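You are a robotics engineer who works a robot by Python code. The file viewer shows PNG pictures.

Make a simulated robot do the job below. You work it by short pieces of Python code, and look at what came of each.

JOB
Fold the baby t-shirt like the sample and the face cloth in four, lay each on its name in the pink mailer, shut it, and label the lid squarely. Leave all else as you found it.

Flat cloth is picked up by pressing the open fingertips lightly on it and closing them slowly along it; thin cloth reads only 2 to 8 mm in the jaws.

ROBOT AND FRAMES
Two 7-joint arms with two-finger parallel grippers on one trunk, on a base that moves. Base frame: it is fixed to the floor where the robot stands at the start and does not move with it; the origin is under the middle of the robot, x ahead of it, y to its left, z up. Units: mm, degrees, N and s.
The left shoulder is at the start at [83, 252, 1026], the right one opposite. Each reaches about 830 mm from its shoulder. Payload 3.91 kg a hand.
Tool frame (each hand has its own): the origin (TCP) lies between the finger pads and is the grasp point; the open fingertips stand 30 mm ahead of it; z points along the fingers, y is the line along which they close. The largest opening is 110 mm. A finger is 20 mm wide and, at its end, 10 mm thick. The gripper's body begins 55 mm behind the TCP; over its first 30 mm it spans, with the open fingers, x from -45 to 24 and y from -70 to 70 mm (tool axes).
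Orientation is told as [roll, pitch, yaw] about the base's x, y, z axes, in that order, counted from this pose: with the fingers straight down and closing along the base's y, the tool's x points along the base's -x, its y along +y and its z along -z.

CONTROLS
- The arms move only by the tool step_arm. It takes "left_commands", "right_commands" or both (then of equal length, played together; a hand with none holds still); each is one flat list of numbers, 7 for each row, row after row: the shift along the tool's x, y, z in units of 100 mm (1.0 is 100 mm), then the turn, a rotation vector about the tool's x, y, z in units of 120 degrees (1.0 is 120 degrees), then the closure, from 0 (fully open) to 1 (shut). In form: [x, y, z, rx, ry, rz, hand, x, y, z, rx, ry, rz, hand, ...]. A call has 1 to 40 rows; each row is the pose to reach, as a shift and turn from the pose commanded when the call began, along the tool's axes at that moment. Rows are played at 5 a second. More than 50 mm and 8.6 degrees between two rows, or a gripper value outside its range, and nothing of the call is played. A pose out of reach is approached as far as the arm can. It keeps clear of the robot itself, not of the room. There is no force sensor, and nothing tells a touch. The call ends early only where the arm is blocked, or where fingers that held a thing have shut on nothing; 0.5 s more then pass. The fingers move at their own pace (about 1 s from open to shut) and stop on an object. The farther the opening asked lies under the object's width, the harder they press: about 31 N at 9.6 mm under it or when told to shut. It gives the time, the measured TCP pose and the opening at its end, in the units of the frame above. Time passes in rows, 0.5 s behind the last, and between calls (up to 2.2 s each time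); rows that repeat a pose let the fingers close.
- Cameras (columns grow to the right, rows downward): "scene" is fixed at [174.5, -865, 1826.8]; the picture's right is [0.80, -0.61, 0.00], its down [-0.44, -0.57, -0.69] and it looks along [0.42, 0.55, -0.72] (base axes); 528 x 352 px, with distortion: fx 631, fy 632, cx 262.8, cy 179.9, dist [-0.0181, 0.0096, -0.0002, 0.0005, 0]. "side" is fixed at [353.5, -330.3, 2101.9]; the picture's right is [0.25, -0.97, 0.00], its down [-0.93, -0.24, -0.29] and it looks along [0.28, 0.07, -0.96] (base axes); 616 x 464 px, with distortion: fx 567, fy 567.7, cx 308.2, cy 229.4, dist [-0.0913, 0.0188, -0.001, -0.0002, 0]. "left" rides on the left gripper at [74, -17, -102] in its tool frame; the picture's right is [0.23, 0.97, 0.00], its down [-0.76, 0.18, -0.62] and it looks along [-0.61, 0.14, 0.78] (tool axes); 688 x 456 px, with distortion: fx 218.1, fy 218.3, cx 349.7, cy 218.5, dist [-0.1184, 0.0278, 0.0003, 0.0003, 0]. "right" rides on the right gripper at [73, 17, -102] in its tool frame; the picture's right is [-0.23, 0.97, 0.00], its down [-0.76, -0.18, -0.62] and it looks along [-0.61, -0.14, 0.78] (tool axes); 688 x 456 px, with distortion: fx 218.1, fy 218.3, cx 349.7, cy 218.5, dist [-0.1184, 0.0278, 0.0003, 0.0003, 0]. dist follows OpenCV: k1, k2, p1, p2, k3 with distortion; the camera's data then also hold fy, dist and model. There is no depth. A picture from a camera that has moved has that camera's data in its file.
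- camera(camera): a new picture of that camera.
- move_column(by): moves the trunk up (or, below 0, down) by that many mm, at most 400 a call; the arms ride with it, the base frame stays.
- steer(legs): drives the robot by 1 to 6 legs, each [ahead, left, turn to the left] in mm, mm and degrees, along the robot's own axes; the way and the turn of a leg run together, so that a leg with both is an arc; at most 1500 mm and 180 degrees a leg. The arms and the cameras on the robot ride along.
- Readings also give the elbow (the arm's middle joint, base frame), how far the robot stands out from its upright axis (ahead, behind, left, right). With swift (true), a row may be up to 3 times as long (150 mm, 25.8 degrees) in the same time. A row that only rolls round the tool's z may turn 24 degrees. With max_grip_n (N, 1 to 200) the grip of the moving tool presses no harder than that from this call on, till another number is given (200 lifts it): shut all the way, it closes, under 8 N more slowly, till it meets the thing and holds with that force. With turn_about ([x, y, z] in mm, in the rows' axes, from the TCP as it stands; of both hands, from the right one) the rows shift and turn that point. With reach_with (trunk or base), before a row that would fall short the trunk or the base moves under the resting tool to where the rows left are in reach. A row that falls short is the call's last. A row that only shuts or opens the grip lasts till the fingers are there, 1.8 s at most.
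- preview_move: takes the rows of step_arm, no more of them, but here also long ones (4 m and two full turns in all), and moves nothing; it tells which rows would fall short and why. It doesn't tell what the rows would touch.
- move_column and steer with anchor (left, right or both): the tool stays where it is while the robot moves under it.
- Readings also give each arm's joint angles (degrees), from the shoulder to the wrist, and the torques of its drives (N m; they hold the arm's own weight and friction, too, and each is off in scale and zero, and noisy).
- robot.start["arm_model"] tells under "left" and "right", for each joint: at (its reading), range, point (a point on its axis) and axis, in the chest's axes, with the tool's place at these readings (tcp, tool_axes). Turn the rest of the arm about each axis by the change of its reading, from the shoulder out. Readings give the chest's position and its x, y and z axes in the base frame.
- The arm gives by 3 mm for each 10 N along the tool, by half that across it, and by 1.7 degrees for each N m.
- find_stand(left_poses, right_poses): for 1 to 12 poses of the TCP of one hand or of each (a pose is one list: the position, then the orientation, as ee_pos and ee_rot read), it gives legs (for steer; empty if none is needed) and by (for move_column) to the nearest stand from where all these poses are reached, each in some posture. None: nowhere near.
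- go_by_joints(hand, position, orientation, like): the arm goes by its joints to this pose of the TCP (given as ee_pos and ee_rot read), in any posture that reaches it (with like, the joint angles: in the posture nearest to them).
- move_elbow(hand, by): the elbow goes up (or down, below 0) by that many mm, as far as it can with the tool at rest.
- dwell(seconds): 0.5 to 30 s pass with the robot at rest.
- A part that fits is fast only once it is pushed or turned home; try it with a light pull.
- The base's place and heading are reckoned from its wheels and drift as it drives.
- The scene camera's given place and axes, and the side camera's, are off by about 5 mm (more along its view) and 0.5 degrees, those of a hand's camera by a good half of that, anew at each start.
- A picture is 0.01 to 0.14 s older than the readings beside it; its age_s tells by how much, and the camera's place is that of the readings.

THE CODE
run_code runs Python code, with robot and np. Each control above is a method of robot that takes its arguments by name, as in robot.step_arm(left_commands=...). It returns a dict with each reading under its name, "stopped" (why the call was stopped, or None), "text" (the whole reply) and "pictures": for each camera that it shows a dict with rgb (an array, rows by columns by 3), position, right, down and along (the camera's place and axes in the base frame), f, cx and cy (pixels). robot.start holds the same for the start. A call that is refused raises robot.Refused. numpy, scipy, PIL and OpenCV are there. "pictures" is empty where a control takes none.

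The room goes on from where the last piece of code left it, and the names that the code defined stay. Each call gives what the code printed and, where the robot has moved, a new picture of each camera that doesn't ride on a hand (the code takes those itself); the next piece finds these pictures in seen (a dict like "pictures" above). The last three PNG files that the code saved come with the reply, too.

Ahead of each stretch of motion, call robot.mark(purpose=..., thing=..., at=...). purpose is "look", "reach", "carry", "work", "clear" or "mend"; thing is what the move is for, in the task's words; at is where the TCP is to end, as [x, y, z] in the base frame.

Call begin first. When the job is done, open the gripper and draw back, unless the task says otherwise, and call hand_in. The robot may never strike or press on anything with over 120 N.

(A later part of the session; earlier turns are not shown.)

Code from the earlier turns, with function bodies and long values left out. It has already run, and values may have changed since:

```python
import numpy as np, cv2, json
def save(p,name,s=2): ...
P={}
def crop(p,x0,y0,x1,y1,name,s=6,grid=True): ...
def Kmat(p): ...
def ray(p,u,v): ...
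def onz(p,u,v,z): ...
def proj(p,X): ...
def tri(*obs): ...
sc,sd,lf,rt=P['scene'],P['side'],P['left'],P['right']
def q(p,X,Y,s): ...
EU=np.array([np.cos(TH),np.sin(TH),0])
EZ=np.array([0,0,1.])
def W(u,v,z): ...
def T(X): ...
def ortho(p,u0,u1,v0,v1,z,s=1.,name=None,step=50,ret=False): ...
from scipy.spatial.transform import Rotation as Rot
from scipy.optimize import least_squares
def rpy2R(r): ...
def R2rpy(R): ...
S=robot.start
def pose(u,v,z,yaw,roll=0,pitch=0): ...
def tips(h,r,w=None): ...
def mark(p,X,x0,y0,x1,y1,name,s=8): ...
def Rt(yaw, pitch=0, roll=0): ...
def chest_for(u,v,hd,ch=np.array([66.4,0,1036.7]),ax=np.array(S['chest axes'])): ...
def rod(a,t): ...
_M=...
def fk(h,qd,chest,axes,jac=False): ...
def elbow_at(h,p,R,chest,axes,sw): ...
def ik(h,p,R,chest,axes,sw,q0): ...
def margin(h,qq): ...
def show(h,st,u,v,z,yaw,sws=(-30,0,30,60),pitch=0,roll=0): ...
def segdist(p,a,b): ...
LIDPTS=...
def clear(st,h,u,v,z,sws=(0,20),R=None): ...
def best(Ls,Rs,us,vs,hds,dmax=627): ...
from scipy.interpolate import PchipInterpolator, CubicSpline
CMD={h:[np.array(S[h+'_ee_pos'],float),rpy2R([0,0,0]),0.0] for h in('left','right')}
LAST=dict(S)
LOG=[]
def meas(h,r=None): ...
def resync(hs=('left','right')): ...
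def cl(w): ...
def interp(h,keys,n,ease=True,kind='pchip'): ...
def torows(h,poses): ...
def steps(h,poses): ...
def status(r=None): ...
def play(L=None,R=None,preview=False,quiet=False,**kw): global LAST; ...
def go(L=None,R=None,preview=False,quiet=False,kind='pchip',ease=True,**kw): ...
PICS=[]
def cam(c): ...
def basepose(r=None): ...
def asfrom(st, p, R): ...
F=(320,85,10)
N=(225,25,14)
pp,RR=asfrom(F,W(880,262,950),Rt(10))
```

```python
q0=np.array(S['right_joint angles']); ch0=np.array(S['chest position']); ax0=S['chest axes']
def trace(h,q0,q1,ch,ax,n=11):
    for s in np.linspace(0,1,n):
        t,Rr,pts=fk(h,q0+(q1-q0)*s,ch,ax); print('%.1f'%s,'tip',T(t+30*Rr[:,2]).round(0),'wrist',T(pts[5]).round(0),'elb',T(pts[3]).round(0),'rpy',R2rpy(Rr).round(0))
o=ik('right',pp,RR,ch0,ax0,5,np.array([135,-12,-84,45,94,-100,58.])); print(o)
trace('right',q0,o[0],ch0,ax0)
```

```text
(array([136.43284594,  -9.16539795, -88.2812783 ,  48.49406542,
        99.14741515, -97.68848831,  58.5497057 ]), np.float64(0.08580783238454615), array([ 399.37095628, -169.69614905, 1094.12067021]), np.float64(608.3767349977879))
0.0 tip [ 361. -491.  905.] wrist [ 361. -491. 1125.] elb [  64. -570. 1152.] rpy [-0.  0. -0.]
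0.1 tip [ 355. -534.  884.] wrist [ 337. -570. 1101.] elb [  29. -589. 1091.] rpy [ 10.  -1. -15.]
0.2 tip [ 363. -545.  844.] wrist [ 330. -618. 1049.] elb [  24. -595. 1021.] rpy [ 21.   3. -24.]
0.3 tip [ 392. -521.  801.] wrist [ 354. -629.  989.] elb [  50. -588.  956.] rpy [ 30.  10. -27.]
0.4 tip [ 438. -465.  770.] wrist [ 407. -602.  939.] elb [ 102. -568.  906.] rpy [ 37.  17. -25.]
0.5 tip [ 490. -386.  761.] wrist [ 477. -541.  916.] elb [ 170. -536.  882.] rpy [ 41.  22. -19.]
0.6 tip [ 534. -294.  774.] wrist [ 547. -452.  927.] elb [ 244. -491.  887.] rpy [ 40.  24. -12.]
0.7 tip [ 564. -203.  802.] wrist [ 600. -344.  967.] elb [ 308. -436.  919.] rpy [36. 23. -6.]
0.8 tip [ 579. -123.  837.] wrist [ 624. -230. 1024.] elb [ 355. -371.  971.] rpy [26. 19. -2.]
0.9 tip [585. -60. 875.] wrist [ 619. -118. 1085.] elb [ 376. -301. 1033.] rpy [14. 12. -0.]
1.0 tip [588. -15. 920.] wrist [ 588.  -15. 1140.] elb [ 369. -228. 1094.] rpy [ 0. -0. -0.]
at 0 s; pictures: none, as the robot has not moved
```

```python
res=[]
for x in (400,440,480):
  for y in (-350,-280,-200,-120):
    for z in (950,1000):
      for sw in (-10,5,20):
        o=ik('right',np.array([x,y,z]),rpy2R([0,0,0]),ch0,ax0,sw,np.array([125,45,-80,115,95,-95,40.]))
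        if o is None or o[1]>1: continue
        mg=margin('right',o[0]).min()
        tr=[fk('right',q0+(o[0]-q0)*s,ch0,ax0) for s in np.linspace(0,1,15)]
        zmin=min(t[0][2] for t in tr); umax=max(T(t[0]+30*t[1][:,2])[0] for t in tr)
        if mg>5 and zmin>870: res.append((x,y,z,sw,o[0].round(0).tolist(),round(mg),round(zmin),round(umax)))
for r_ in res: print(r_)
# alternative: plain rows that pass the shoulder's dead point
for via in [[(3,(390,-450,900)),(7,(470,-330,900))],[(3,(370,-420,935)),(7,(430,-300,935))],[(3,(400,-400,880)),(7,(430,-250,880))],[(3,(350,-350,935)),(7,(400,-200,935))]]:
    keys=[(t,v,None,None) for t,v in via]+[(17,pp,RR,0)]
    go(R=keys,L=[(15,*asfrom(F,W(940,470,940),Rt(90)),0)],preview=True)
```

```text
(400, -350, 950, -10, [131.0, 74.0, -75.0, 125.0, 104.0, -106.0, 53.0], 9, 915, 361)
(400, -350, 1000, -10, [146.0, 72.0, -83.0, 120.0, 110.0, -110.0, 52.0], 5, 934, 361)
(400, -280, 950, -10, [128.0, 63.0, -71.0, 127.0, 105.0, -106.0, 66.0], 9, 905, 361)
(400, -280, 950, 5, [157.0, 64.0, -105.0, 127.0, 110.0, -93.0, 62.0], 13, 900, 361)
(400, -280, 1000, -10, [138.0, 62.0, -74.0, 123.0, 112.0, -109.0, 66.0], 6, 926, 361)
(400, -280, 1000, 5, [165.0, 62.0, -105.0, 123.0, 117.0, -97.0, 61.0], 5, 919, 361)
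(400, -200, 950, -10, [127.0, 49.0, -70.0, 127.0, 105.0, -106.0, 80.0], 9, 892, 365)
(400, -200, 950, 5, [147.0, 51.0, -93.0, 127.0, 110.0, -93.0, 76.0], 17, 895, 370)
(400, -200, 1000, -10, [134.0, 47.0, -69.0, 123.0, 112.0, -109.0, 80.0], 6, 914, 368)
(400, -200, 1000, 5, [153.0, 49.0, -91.0, 123.0, 117.0, -97.0, 75.0], 17, 914, 374)
(400, -120, 950, -10, [126.0, 34.0, -70.0, 122.0, 103.0, -107.0, 91.0], 8, 878, 384)
(400, -120, 950, 5, [142.0, 36.0, -87.0, 122.0, 109.0, -93.0, 87.0], 22, 885, 391)
(400, -120, 950, 20, [157.0, 35.0, -104.0, 122.0, 115.0, -81.0, 82.0], 13, 890, 398)
(400, -120, 1000, -10, [132.0, 32.0, -67.0, 118.0, 109.0, -110.0, 91.0], 5, 899, 389)
(400, -120, 1000, 5, [147.0, 35.0, -84.0, 118.0, 115.0, -97.0, 86.0], 18, 905, 395)
(400, -120, 1000, 20, [162.0, 35.0, -101.0, 118.0, 122.0, -86.0, 79.0], 8, 908, 400)
(440, -350, 950, -10, [130.0, 69.0, -75.0, 117.0, 101.0, -107.0, 49.0], 8, 906, 382)
(440, -350, 950, 5, [164.0, 68.0, -116.0, 117.0, 107.0, -94.0, 46.0], 6, 892, 382)
(440, -280, 950, -10, [128.0, 59.0, -73.0, 119.0, 102.0, -107.0, 62.0], 8, 896, 393)
(440, -280, 950, 5, [153.0, 60.0, -103.0, 119.0, 108.0, -94.0, 58.0], 17, 891, 393)
(440, -280, 1000, -10, [137.0, 58.0, -75.0, 115.0, 108.0, -110.0, 62.0], 5, 917, 393)
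(440, -280, 1000, 5, [160.0, 58.0, -103.0, 115.0, 114.0, -98.0, 57.0], 10, 910, 393)
(440, -200, 950, -10, [127.0, 46.0, -72.0, 119.0, 102.0, -107.0, 74.0], 8, 884, 405)
(440, -200, 950, 5, [145.0, 48.0, -94.0, 119.0, 108.0, -94.0, 71.0], 21, 886, 405)
(440, -200, 950, 20, [163.0, 45.0, -115.0, 119.0, 115.0, -81.0, 66.0], 7, 884, 405)
(440, -200, 1000, 5, [151.0, 47.0, -92.0, 115.0, 114.0, -98.0, 69.0], 17, 905, 405)
(440, -120, 950, -10, [127.0, 33.0, -72.0, 114.0, 100.0, -107.0, 84.0], 8, 870, 417)
(440, -120, 950, 5, [141.0, 35.0, -89.0, 114.0, 107.0, -94.0, 80.0], 21, 877, 418)
(440, -120, 950, 20, [156.0, 33.0, -106.0, 114.0, 115.0, -82.0, 76.0], 14, 881, 419)
(440, -120, 1000, 5, [146.0, 34.0, -86.0, 110.0, 113.0, -98.0, 79.0], 17, 897, 422)
(440, -120, 1000, 20, [160.0, 33.0, -103.0, 110.0, 120.0, -87.0, 73.0], 10, 898, 423)
(480, -350, 950, -10, [129.0, 64.0, -76.0, 108.0, 98.0, -107.0, 46.0], 8, 896, 422)
(480, -350, 950, 5, [156.0, 63.0, -109.0, 108.0, 106.0, -94.0, 43.0], 14, 883, 422)
(480, -350, 1000, 5, [163.0, 61.0, -111.0, 104.0, 111.0, -99.0, 41.0], 7, 901, 422)
(480, -280, 950, -10, [128.0, 55.0, -74.0, 111.0, 99.0, -107.0, 57.0], 8, 887, 432)
(480, -280, 950, 5, [149.0, 56.0, -101.0, 111.0, 106.0, -94.0, 54.0], 21, 882, 432)
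(480, -280, 1000, 5, [155.0, 54.0, -101.0, 107.0, 111.0, -98.0, 53.0], 15, 901, 432)
(480, -200, 950, -10, [127.0, 44.0, -73.0, 110.0, 99.0, -107.0, 68.0], 8, 875, 444)
(480, -200, 950, 5, [144.0, 45.0, -94.0, 110.0, 106.0, -94.0, 65.0], 21, 876, 444)
(480, -200, 950, 20, [160.0, 42.0, -114.0, 110.0, 114.0, -82.0, 61.0], 10, 875, 444)
(480, -200, 1000, 5, [149.0, 43.0, -93.0, 106.0, 111.0, -98.0, 64.0], 17, 895, 444)
(480, -200, 1000, 20, [164.0, 41.0, -113.0, 106.0, 120.0, -87.0, 59.0], 6, 892, 444)
(480, -120, 950, 20, [154.0, 31.0, -107.0, 106.0, 114.0, -83.0, 70.0], 16, 871, 456)
(480, -120, 1000, 5, [145.0, 31.0, -88.0, 102.0, 110.0, -99.0, 73.0], 16, 886, 456)
(480, -120, 1000, 20, [158.0, 30.0, -104.0, 102.0, 119.0, -88.0, 68.0], 12, 889, 456)
steps [(np.float64(31.0), np.float64(8.0)), (np.float64(56.4), np.float64(0.0))] right hand would fall short: row 11, 12, 13, 14, 15, 16, 17 (row 11: joint 2 at its end (1 is at the shoulder); short by 7.0 mm and 0.0 degrees; the last pose is in reach with the trunk moved by 150.0 mm; with reach_with the robot looks for a place from which the rows are in reach)
steps [(np.float64(31.0), np.float64(8.0)), (np.float64(54.0), np.float64(0.0))] right hand would fall short: row 11, 12, 13, 14, 15, 16, 17 (row 11: joint 2 at its end (1 is at the shoulder); short by 13.0 mm and 0.0 degrees; the last pose is in reach with the trunk moved by 150.0 mm; with reach_with the robot looks for a place from which the rows are in reach)
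steps [(np.float64(31.0), np.float64(8.0)), (np.float64(48.6), np.float64(0.0))] right hand would fall short: row 11, 12, 13, 14, 15, 16, 17 (row 11: joint 2 at its end (1 is at the shoulder); short by 40.0 mm and 0.0 degrees; the last pose is in reach with the trunk moved by 150.0 mm; with reach_with the robot looks for a place from which the rows are in reach)
steps [(np.float64(31.0), np.float64(8.0)), (np.float64(50.6), np.float64(0.0))] right hand would fall short: row 10, 11, 12, 13, 14, 15, 16, 17 (row 10: joint 2 at its end (1 is at the shoulder); short by 23.0 mm and 0.0 degrees; the last pose is in reach with the trunk moved by 150.0 mm; with reach_with the robot looks for a place from which the rows are in reach)
at 0 s; pictures: scene, side
```

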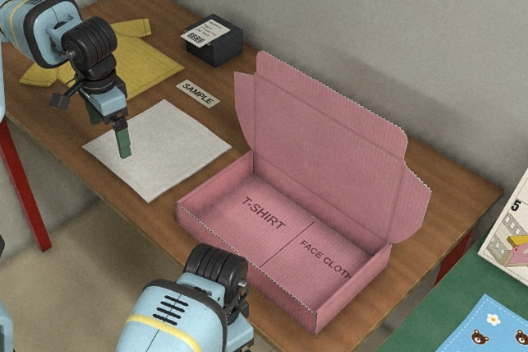

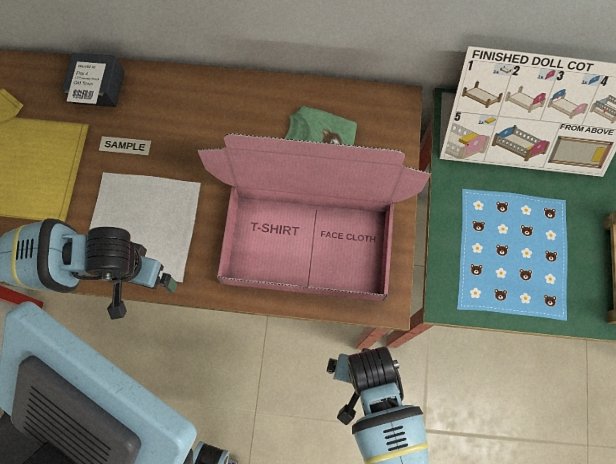

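```python
robot.mark(purpose='reach',thing='baby t-shirt',at=[460,-220,980])
r=robot.go_by_joints(hand='right',position=[460,-220,980],orientation=[0,0,0],like=[148,48,-94,112,110,-96,66]); LAST=r
CMD['right']=[np.array([460,-220,980.]),rpy2R([0,0,0]),0.]
status()
A1={c:cam(c) for c in('right','left','scene','side')}
save(A1['right'],'right.png')
Lk=[(16,*asfrom(F,W(935,465,940),Rt(90)),cl(60))]
Rk=[(16,pp,RR,0)]
go(L=Lk,R=Rk,preview=True)
```

```text
left T [ 496.   -44.3 1025.2] dev [0.  0.  0.2] rotdev [0.2 0.4 0.3] w 109.9 elb [ 424.  251. 1164.] q [149.2, 15.4, -90.6, 86.6, -66.0, 97.6, -107.1] tq [14.62, 1.97, 6.52, -2.03, 0.05, 0.07, 0.0]
right T [ 421.  -287.3  980.3] dev [-0.4 -0.3  0.3] rotdev [-0.2 -0.1 -0. ] w 109.9 elb [ 231. -524. 1113.] q [145.3, 48.8, -90.1, 112.9, 108.8, -99.1, 65.5] tq [19.98, -1.71, 6.36, -1.25, 0.01, 0.01, 0.07]
t 5.3 base [1.3, -2.0, -0.1] out [540.0, 320.0, 380.0, 550.0] chest [66.4, -0.0, 1037.5] stopped None
steps [(np.float64(28.4), np.float64(7.5)), (np.float64(29.9), np.float64(0.0))] every row is in reach
at 5 s; pictures: scene, side, right.png
```

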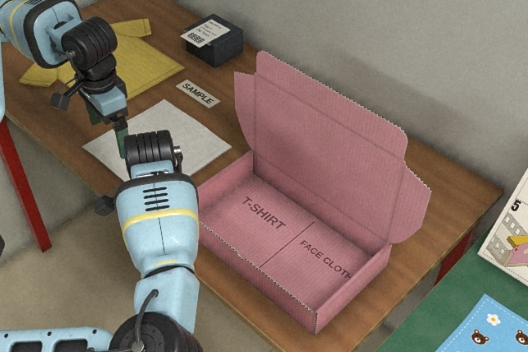

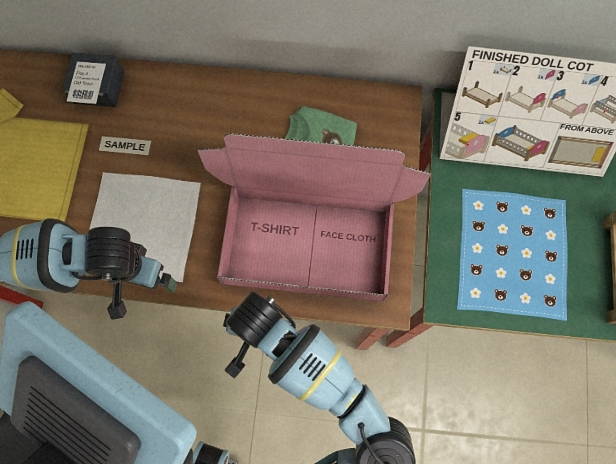

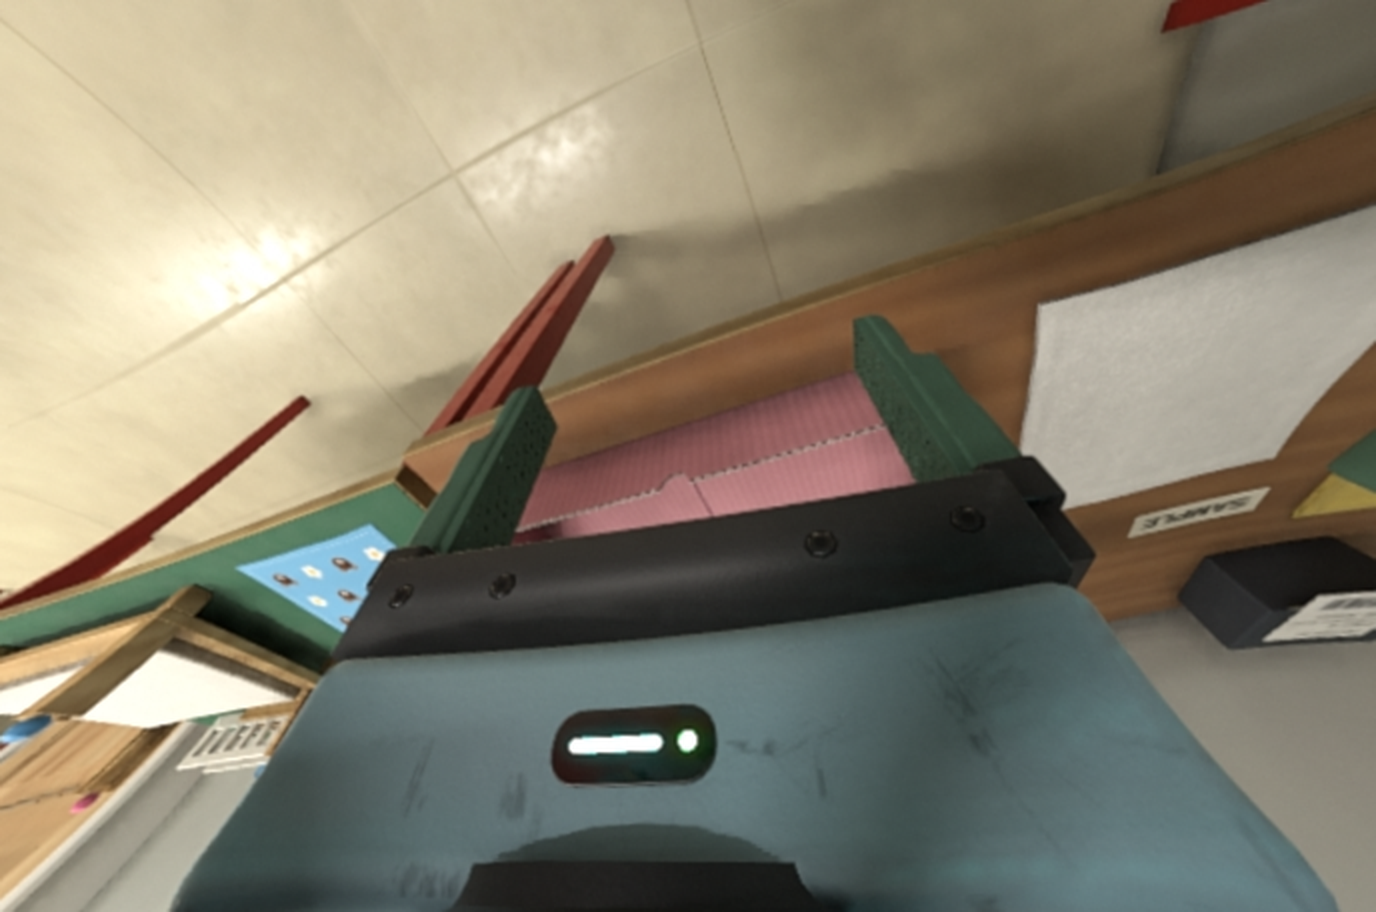

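```python
robot.mark(purpose='reach',thing='baby t-shirt',at=[float(x) for x in W(935,465,940)])
Lk=[(14,*asfrom(F,W(935,465,940),Rt(90)),cl(40))]
Rk=[(14,pp,RR,cl(40))]
go(L=Lk,R=Rk,preview=True)
go(L=Lk,R=Rk)
A2={c:cam(c) for c in('right','left','scene','side')}
save(A2['right'],'right.png');save(A2['left'],'left.png')
```

```text
steps [(np.float64(32.4), np.float64(8.5)), (np.float64(34.1), np.float64(0.0))] every row is in reach
left T [704.1 161.1 939.4] dev [-1.5  1.7 -0.6] rotdev [0.1 0.5 0.4] w 40.2 elb [ 436.  308. 1106.] q [140.8, 25.9, -105.2, 53.0, -73.4, 93.2, -74.2] tq [18.61, -0.97, 5.49, -1.74, 0.13, 0.21, 0.04]
right T [588.2 -14.9 949.8] dev [ 0.1  0.2 -0.2] rotdev [-0.2  0.2  0. ] w 40.2 elb [ 367. -226. 1101.] q [138.1, -9.4, -91.9, 48.0, 102.9, -96.2, 58.0] tq [28.98, 2.59, 5.35, -0.31, 0.01, 0.01, 0.1]
t 8.5 base [1.3, -2.0, -0.1] out [730.0, 320.0, 450.0, 320.0] chest [66.4, 0.0, 1036.8] stopped None
at 8 s; pictures: scene, side, right.png, left.png
```

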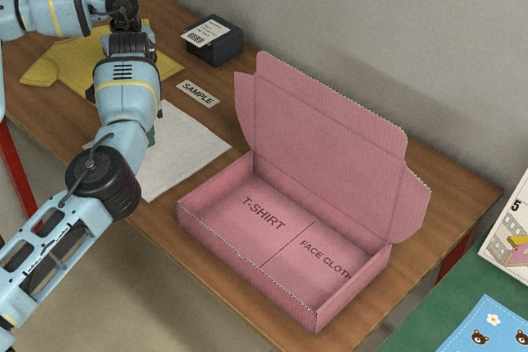

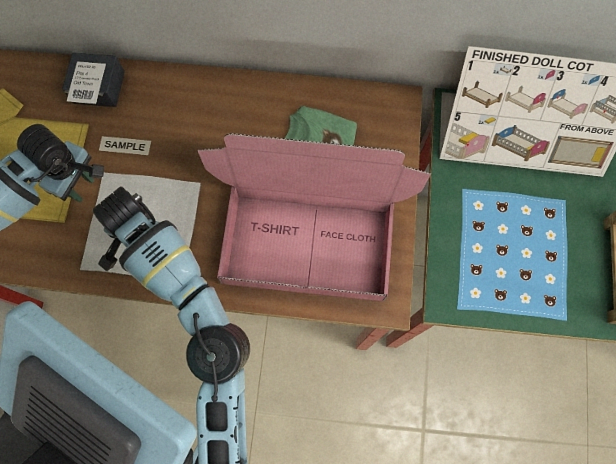

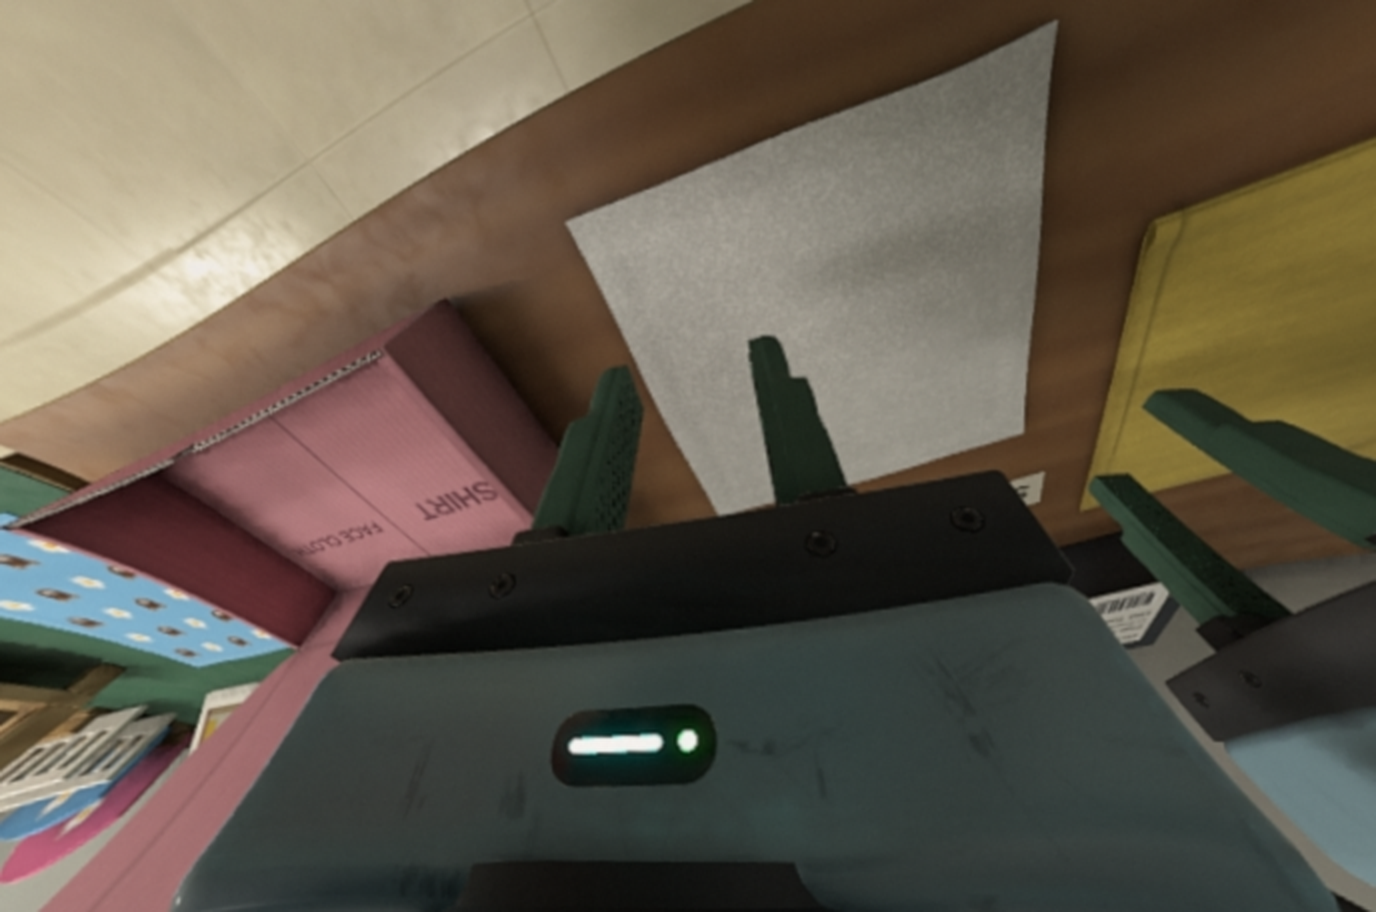

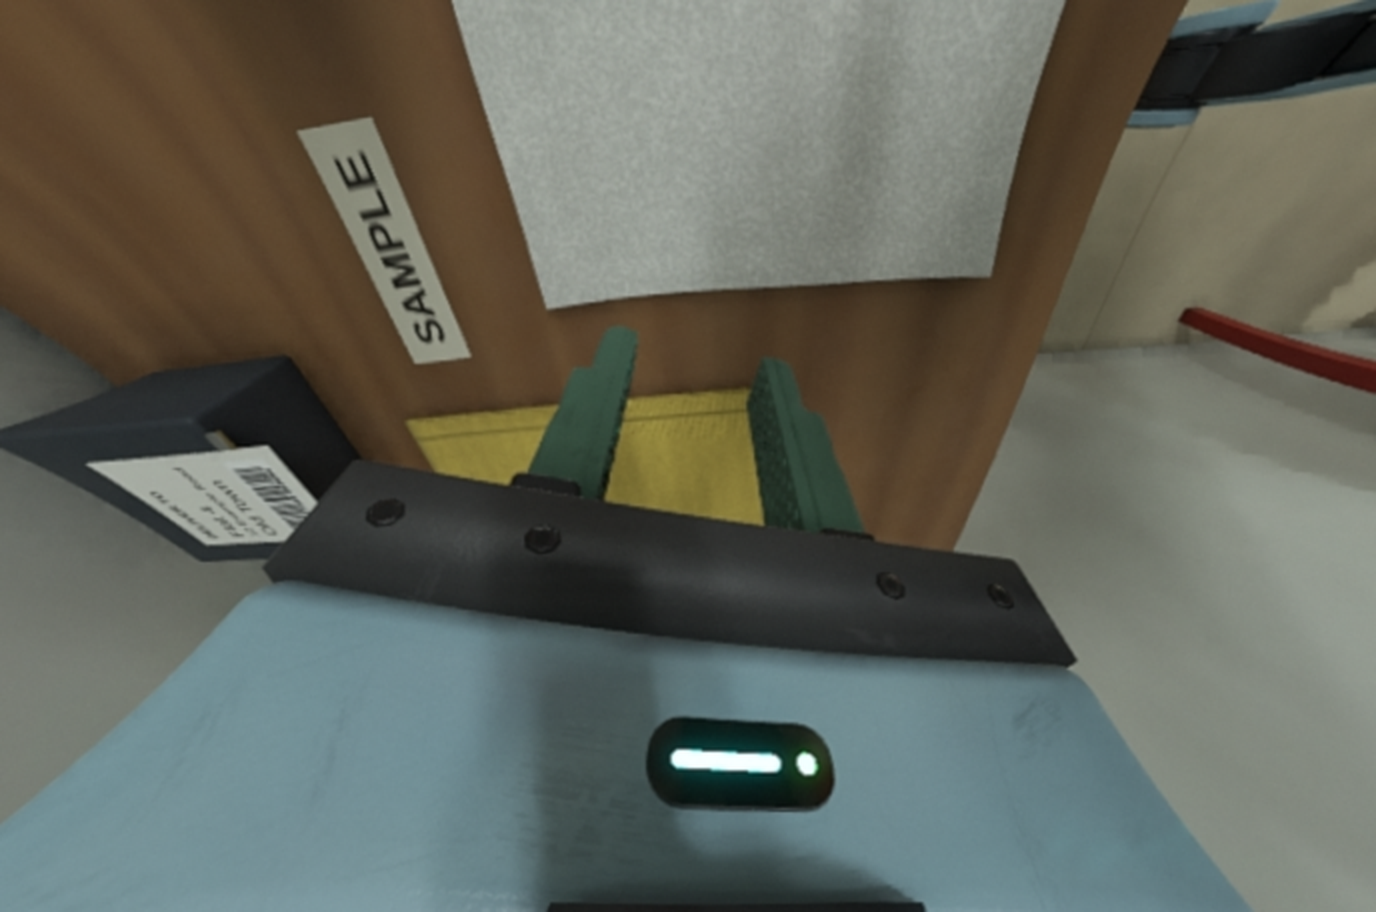

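```python
CMD['left'][0],CMD['left'][1]=meas('left')
def sub(p,u,v,w=3):
    g=cv2.cvtColor(p['rgb'],cv2.COLOR_RGB2GRAY).astype(np.float32)
    c=cv2.cornerSubPix(g,np.array([[[u,v]]],np.float32),(w,w),(-1,-1),(3,40,0.01))[0,0]
    return (float(c[0]),float(c[1])) if np.hypot(c[0]-u,c[1]-v)<1.5 else (u,v)
OBS=[]
def ob(name,p,X,Y,s,refine=True):
    _,u,v=q(p,X,Y,s)
    if refine: u,v=sub(p,u,v)
    OBS.append((name,p,u,v))
for n,X,Y in [('cFL',492,297),('cFR',695,441),('cNR',445,609),('cNL',246,440),('hemF',554,203),('sFL',561,238),('sFR',661,304),('sNR',629,325),('sNL',528,258),('lFL',635,57),('lFR',691,89),('lNR',598,143),('lNL',541,108)]: ob(n,sc,X,Y,3)
for n,X,Y in [('cFL',310,517),('cFR',602,549),('cNR',549,848),('hemF',266,373),('sFL',305,409),('sFR',453,421),('sNR',445,465),('sNL',297,452),('lFL',232,184),('lFR',319,190),('lNR',291,311),('lNL',201,305)]: ob(n,sd,X,Y,3)
ob('cNL',A2['side'],80,270,1)
for n,X,Y in [('cNR',655,284),('cNL',965,317),('cFL',868,522),('hemN',974,430)]: ob(n,lf,X,Y,2)
for n,X,Y in [('cNR',1038,303),('cFL',1276,457),('sFR',1128,537),('sNR',1135,516),('sNL',1270,487),('sFL',1253,510),('hemF',1291,517),('lFR',1263,640),('lNR',1317,593)]: ob(n,A1['right'],X,Y,2)
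for n,X,Y in [('cNR',566,222),('cNL',1057,19),('cFL',1024,432),('hemN',1155,219),('sNL',1045,472)]: ob(n,A2['right'],X,Y,2)
for n,X,Y in [('cFL',548,309),('cNL',991,276),('sFR',298,130),('sNR',372,117),('sNL',471,357),('sFL',417,364),('hemF',406,421),('lFR',86,463),('lNR',267,446),('lFL',205,545)]: ob(n,A2['left'],X,Y,2)
for n,a,b in [('bNL',(529,610),(652,830)),('bNR',(948,940),(1162,886)),('bFL',(757,450),(698,560)),('bFR',(1172,730),(1180,608)),('earL',(703,215),(594,451)),('earR',(1294,573),(1291,522)),('bNRb',(946,1004),(1152,902)),('line',(943,665),(949,630)),('tFR',(1510,568),(1267,260))]:
    ob(n,sc,*a,3,False); ob(n,sd,*b,3,False)
ob('bNL',A2['right'],383,352,2,False); ob('bNR',A2['right'],12,527,2,False)
ONTABLE={'cFL':2,'cFR':2,'cNR':2,'cNL':2,'hemF':3,'hemN':3,'sFL':.5,'sFR':.5,'sNR':.5,'sNL':.5,'bNRb':0,'tFR':0,'line':3}
def adj(p,x,xa=None):
    B=np.array([p['right'],p['down'],p['along']]).T; pos=np.array(p['position'])+B@x[:3]; B=B@Rot.from_rotvec(np.radians(x[3:6])).as_matrix()
    if xa is not None: pos=pos+xa[:3]; B=Rot.from_rotvec(np.radians(xa[3:6])).as_matrix()@B
    o=dict(p); o.update(position=pos,right=B[:,0],down=B[:,1],along=B[:,2]); return o
# fingertip marks in the hand cameras: (picture, tool point, pixel)
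def fo(p,h,y,x,X,Y):
    pos,R=meas(h,p['rd']); return (p,pos+R@np.array([x,y,30.]),)+q(p,X,Y,2)[1:]
CAMS=['scene','side','left','right']
def bundle(OBS,FO):
    names=sorted({o[0] for o in OBS}); hp=[]
    for o in OBS:
        if o[1]['name'] in('left','right') and not any(o[1] is x for x in hp): hp.append(o[1])
    X0=np.array([tri(*[o[1:] for o in OBS if o[0]==n])[0] for n in names])
    def un(x): return x[:24].reshape(4,6),x[24:24+6*len(hp)].reshape(-1,6),x[24+6*len(hp)],x[25+6*len(hp):].reshape(-1,3)
    def f(x,rep=False):
        C,A,zt,X=un(x); r=[]; cache={}
        for n,p,u,v in OBS:
            if id(p) not in cache:
                k=[i for i,y in enumerate(hp) if y is p]; cache[id(p)]=adj(p,C[CAMS.index(p['name'])],A[k[0]] if k else None)
            e=proj(cache[id(p)],X[names.index(n)])[0]-(u,v); r+=list(e/0.6)
            if rep and np.hypot(*e)>1.2: print('res',n,p['name'],e.round(1))
        for p,Xf,u,v in FO:
            e=proj(adj(p,C[CAMS.index(p['name'])]),Xf)[0]-(u,v); r+=list(e/2.0)
            if rep: print('fing',p['name'],e.round(1))
        for n,dz in ONTABLE.items():
            if n in names: r.append((X[names.index(n)][2]-zt-dz)/1.0)
        r+=list((C[:2]/[5,5,8,.5,.5,.5]).ravel())+list((C[2:]/[3,3,4,.3,.3,.3]).ravel())+list((A/[2,2,2,.25,.25,.25]).ravel())
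        return np.array(r)
    s=least_squares(f,np.r_[np.zeros(24+6*len(hp)),795,X0.ravel()],loss='soft_l1'); f(s.x,True)
    C,A,zt,X=un(s.x); return C,A,zt,dict(zip(names,X))
crop(A2['left'],280,145,420,230,'c1.png',10); crop(A2['right'],280,145,420,230,'c2.png',10)
def ftips(p,name):
    h=p['name']; mark(p,tips(h,p['rd']),280,145,420,230,name,10)
ftips(A2['left'],'c1.png'); ftips(A2['right'],'c2.png')
C,Aa,ZT,PT=bundle(OBS,[])
print(C.round(2));print(Aa.round(2));print('table',ZT)
for n in PT: print(n,T(PT[n]))
print('base bits',[onz(*q(A2['left'],X,Y,2),z).round(0) for X,Y,z in [(1130,125,40),(1195,122,40),(1275,5,330),(1180,35,330)]])
```

```text
[[-1.38  0.58  0.94 -0.04  0.59 -0.21]
 [ 8.18 -0.36  0.    0.1   0.25 -0.2 ]
 [ 1.12  0.67  3.64 -0.12 -0.11  0.09]
 [ 0.71 -0.13 -3.06 -0.24  0.18 -0.07]]
[[ 0.74  0.24  0.64  0.1  -0.15 -0.04]
 [-0.14  0.29  0.22  0.09 -0.06  0.09]
 [-0.2   0.11  0.22 -0.07 -0.08  0.02]
 [-0.4  -0.1  -1.08 -0.07 -0.09 -0.05]]
table 800.8095929045592
bFL [ 761.8 -169.   870.5]
bFR [ 760.8 -543.1  872.3]
bNL [ 544.7 -167.1  870.2]
bNR [ 543.1 -541.4  872. ]
bNRb [ 544.7 -544.5  801.1]
cFL [790.7 173.9 804. ]
cFR [788.  -76.1 802.8]
cNL [539.3 177.1 803.4]
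cNR [536.5 -73.7 802.9]
earL [ 761.6 -120.3 1056.7]
earR [ 761.9 -590.9 1054.4]
hemF [916.7 239.3 803.8]
hemN [650.6 240.7 803.9]
lFL [1054.   275.6  877.5]
lFR [1054.4  200.3  876.9]
lNL [940.8 275.8 875.9]
lNR [940.7 199.9 875.1]
line [ 747.5 -367.6  803.7]
sFL [889.2 198.3 801.1]
sFR [888.6  69.2 800.9]
sNL [849.6 198.4 800.8]
sNR [848.9  69.4 800.8]
tFR [1118.1 -609.4  800.7]
base bits [array([-210.,  127.,   40.]), array([-340.,  115.,   40.]), array([-33.,  38., 330.]), array([ 53.,  57., 330.])]
at 8 s; pictures: c1.png, c2.png
```

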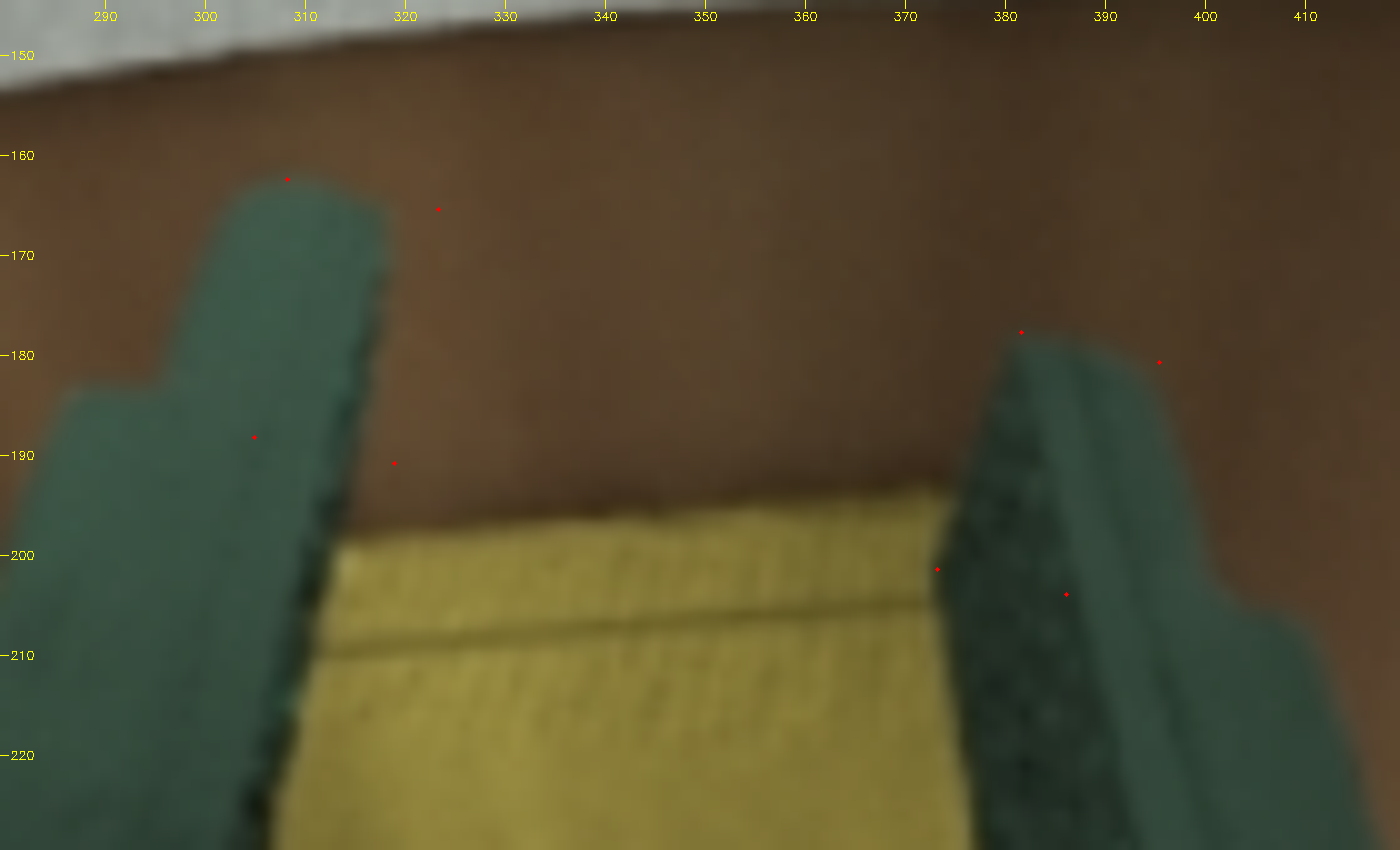

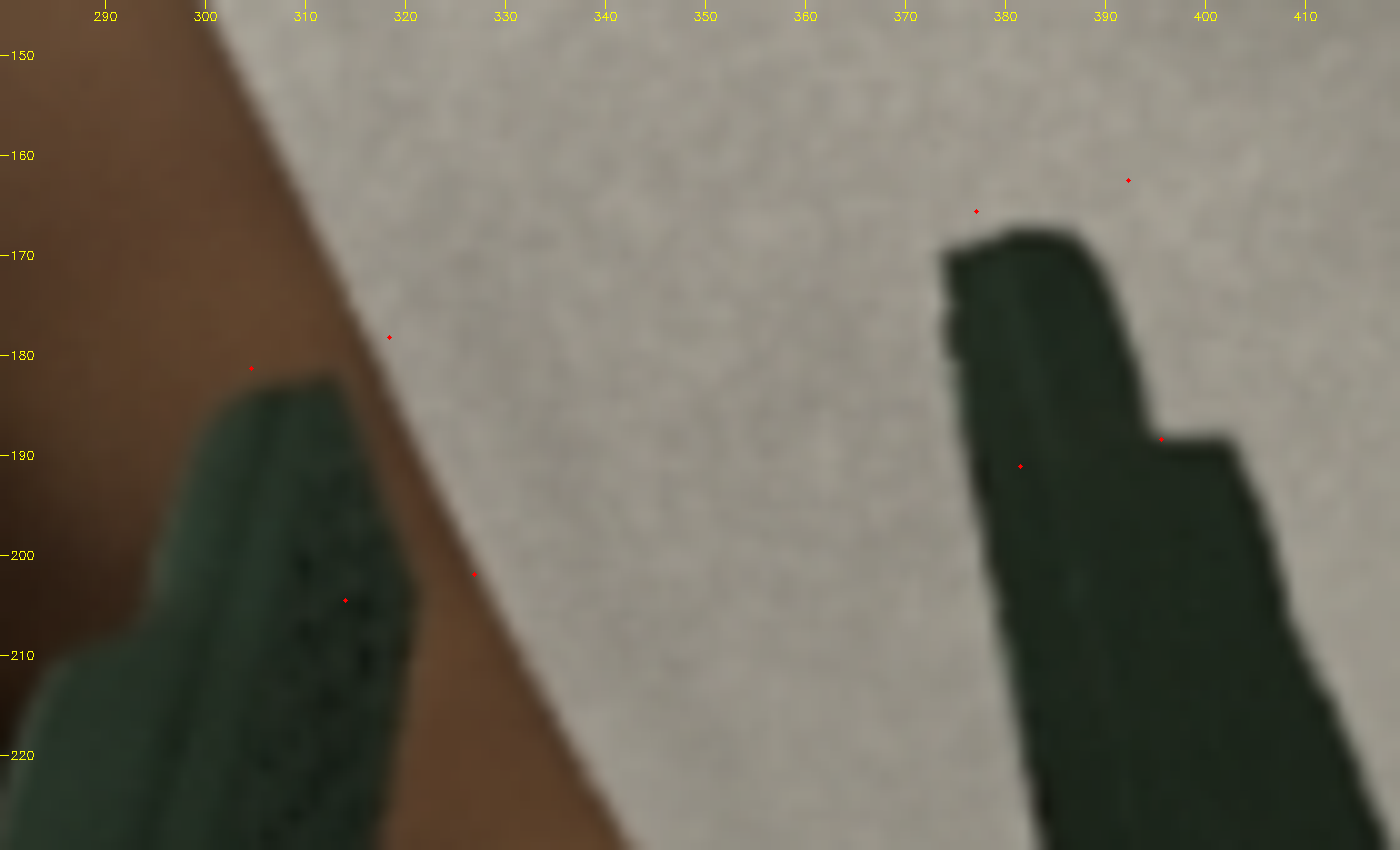

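```python
def fo(p,s,x,u,v):
    h=p['name']; pos,R=meas(h,p['rd']); return (p,pos+R@np.array([x,s*p['rd'][h+'_width']/2,30.]),u,v)
FO=[fo(A2['left'],-1,10,318.3,165.3),fo(A2['left'],1,10,380.8,177.8),fo(A2['left'],1,-10,372.8,201.5),
    fo(lf,-1,10,263.8,154),fo(lf,-1,-10,263,182),fo(lf,1,10,428.3,188.6),fo(lf,1,-10,417.7,210.3),
    fo(A2['right'],-1,10,313.3,181.7),fo(A2['right'],-1,-10,321.5,204),fo(A2['right'],1,10,373.5,169.6),
    fo(rt,-1,10,267.8,192.8),fo(rt,-1,-10,278.3,213.3),fo(rt,1,10,426.3,159.3),fo(rt,1,-10,427.3,185.8)]
C,Aa,ZT,PT=bundle(OBS,FO)
print(C.round(2));print('table',ZT)
for n in PT: print(n,T(PT[n]))
def fix(p): 
    o=adj(p,C[CAMS.index(p['name'])]); return o
def look(c): return fix(cam(c))
def drive(st,**kw):
    global LAST
    x,y,hd=LAST['robot x, y, heading']; b0,Rb0=basepose()
    D=Rb0.T@(W(st[0],st[1],0)-b0); th=np.radians(st[2]+8.7-hd)
    k=1 if abs(th)<1e-4 else (th/2)/np.sin(th/2)
    a=k*Rot.from_euler('z',-th/2).as_matrix()@D
    print('leg',a[:2].round(0),round(np.degrees(th),1))
    r=robot.steer(legs=[[float(a[0]),float(a[1]),float(np.degrees(th))]],**kw); LAST=r; LOG.append(r)
    if r['stopped']: print('STOPPED',r['text'])
    resync(); status(); print('stand',T(basepose()[0]),r['robot x, y, heading'][2]-8.7); return r
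robot.mark(purpose='reach',thing='baby t-shirt',at=[float(x) for x in W(935,465,940)])
drive((240,71,10))
B1={c:look(c) for c in('right','left','scene','side')}
save(B1['right'],'right.png');save(B1['left'],'left.png');save(B1['scene'],'scene.png',3)
```

```text
fing left [ 0.9 -0.8]
fing left [-0.2 -0.5]
fing left [-0.9  0.5]
fing left [-0.3 -0.1]
fing left [ 0.6 -0.2]
fing left [ 0.7 -0.4]
fing left [-0.4  0.8]
fing right [ 0.7 -0. ]
fing right [1.2 1.1]
fing right [-1.  -0.3]
fing right [ 0.1 -0.9]
fing right [1.1 0.4]
fing right [-0.1 -0.4]
fing right [-0.5 -0.4]
[[-1.56  1.23  2.49 -0.09  0.56 -0.22]
 [ 6.51 -0.63  2.1   0.06  0.29 -0.23]
 [ 1.91 -1.22  6.76 -0.09 -0.08  0.1 ]
 [ 2.52 -2.91 -0.18 -0.22  0.23 -0.09]]
table 797.1654443949524
bFL [ 761.9 -167.9  866.9]
bFR [ 761.2 -542.3  868.8]
bNL [ 544.7 -165.8  866.5]
bNR [ 543.4 -540.6  868.4]
bNRb [ 544.8 -543.8  797.4]
cFL [790.5 175.2 800.3]
cFR [788.1 -74.9 799.1]
cNL [539.1 178.3 799.8]
cNR [536.4 -72.5 799.3]
earL [ 761.9 -118.9 1053.3]
earR [ 762.5 -590.1 1051.1]
hemF [916.5 240.6 800.2]
hemN [650.4 242.  800.2]
lFL [1053.9  277.1  873.8]
lFR [1054.4  201.7  873.2]
lNL [940.7 277.2 872.2]
lNR [940.7 201.3 871.4]
line [ 747.7 -366.7  800. ]
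sFL [889.1 199.6 797.5]
sFR [888.5  70.5 797.3]
sNL [849.4 199.7 797.1]
sNR [848.7  70.7 797.2]
tFR [1118.7 -608.6  797.1]
leg [241.  71.] 18.8
left T [855.  451.9 939.6] dev [0. 0. 0.] rotdev [0. 0. 0.] w 40.2 elb [ 554.  506. 1106.] q [140.8, 25.9, -105.2, 53.1, -73.4, 93.2, -74.2] tq [19.09, -0.41, 5.51, -1.58, 0.07, 0.14, 0.02]
right T [802.  248.  950.2] dev [0. 0. 0.] rotdev [0. 0. 0.] w 40.2 elb [ 661.  -23. 1102.] q [138.1, -9.3, -91.9, 48.2, 102.9, -96.1, 58.1] tq [28.69, 2.61, 5.01, -0.81, -0.04, -0.06, 0.12]
t 10.8 base [225.6, 107.2, 18.6] out [730.0, 320.0, 450.0, 320.0] chest [289.3, 129.7, 1036.7] stopped None
stand [239.2  71.8   0. ] 9.900000000000002
at 11 s; pictures: scene, side, right.png, left.png, scene.png
```

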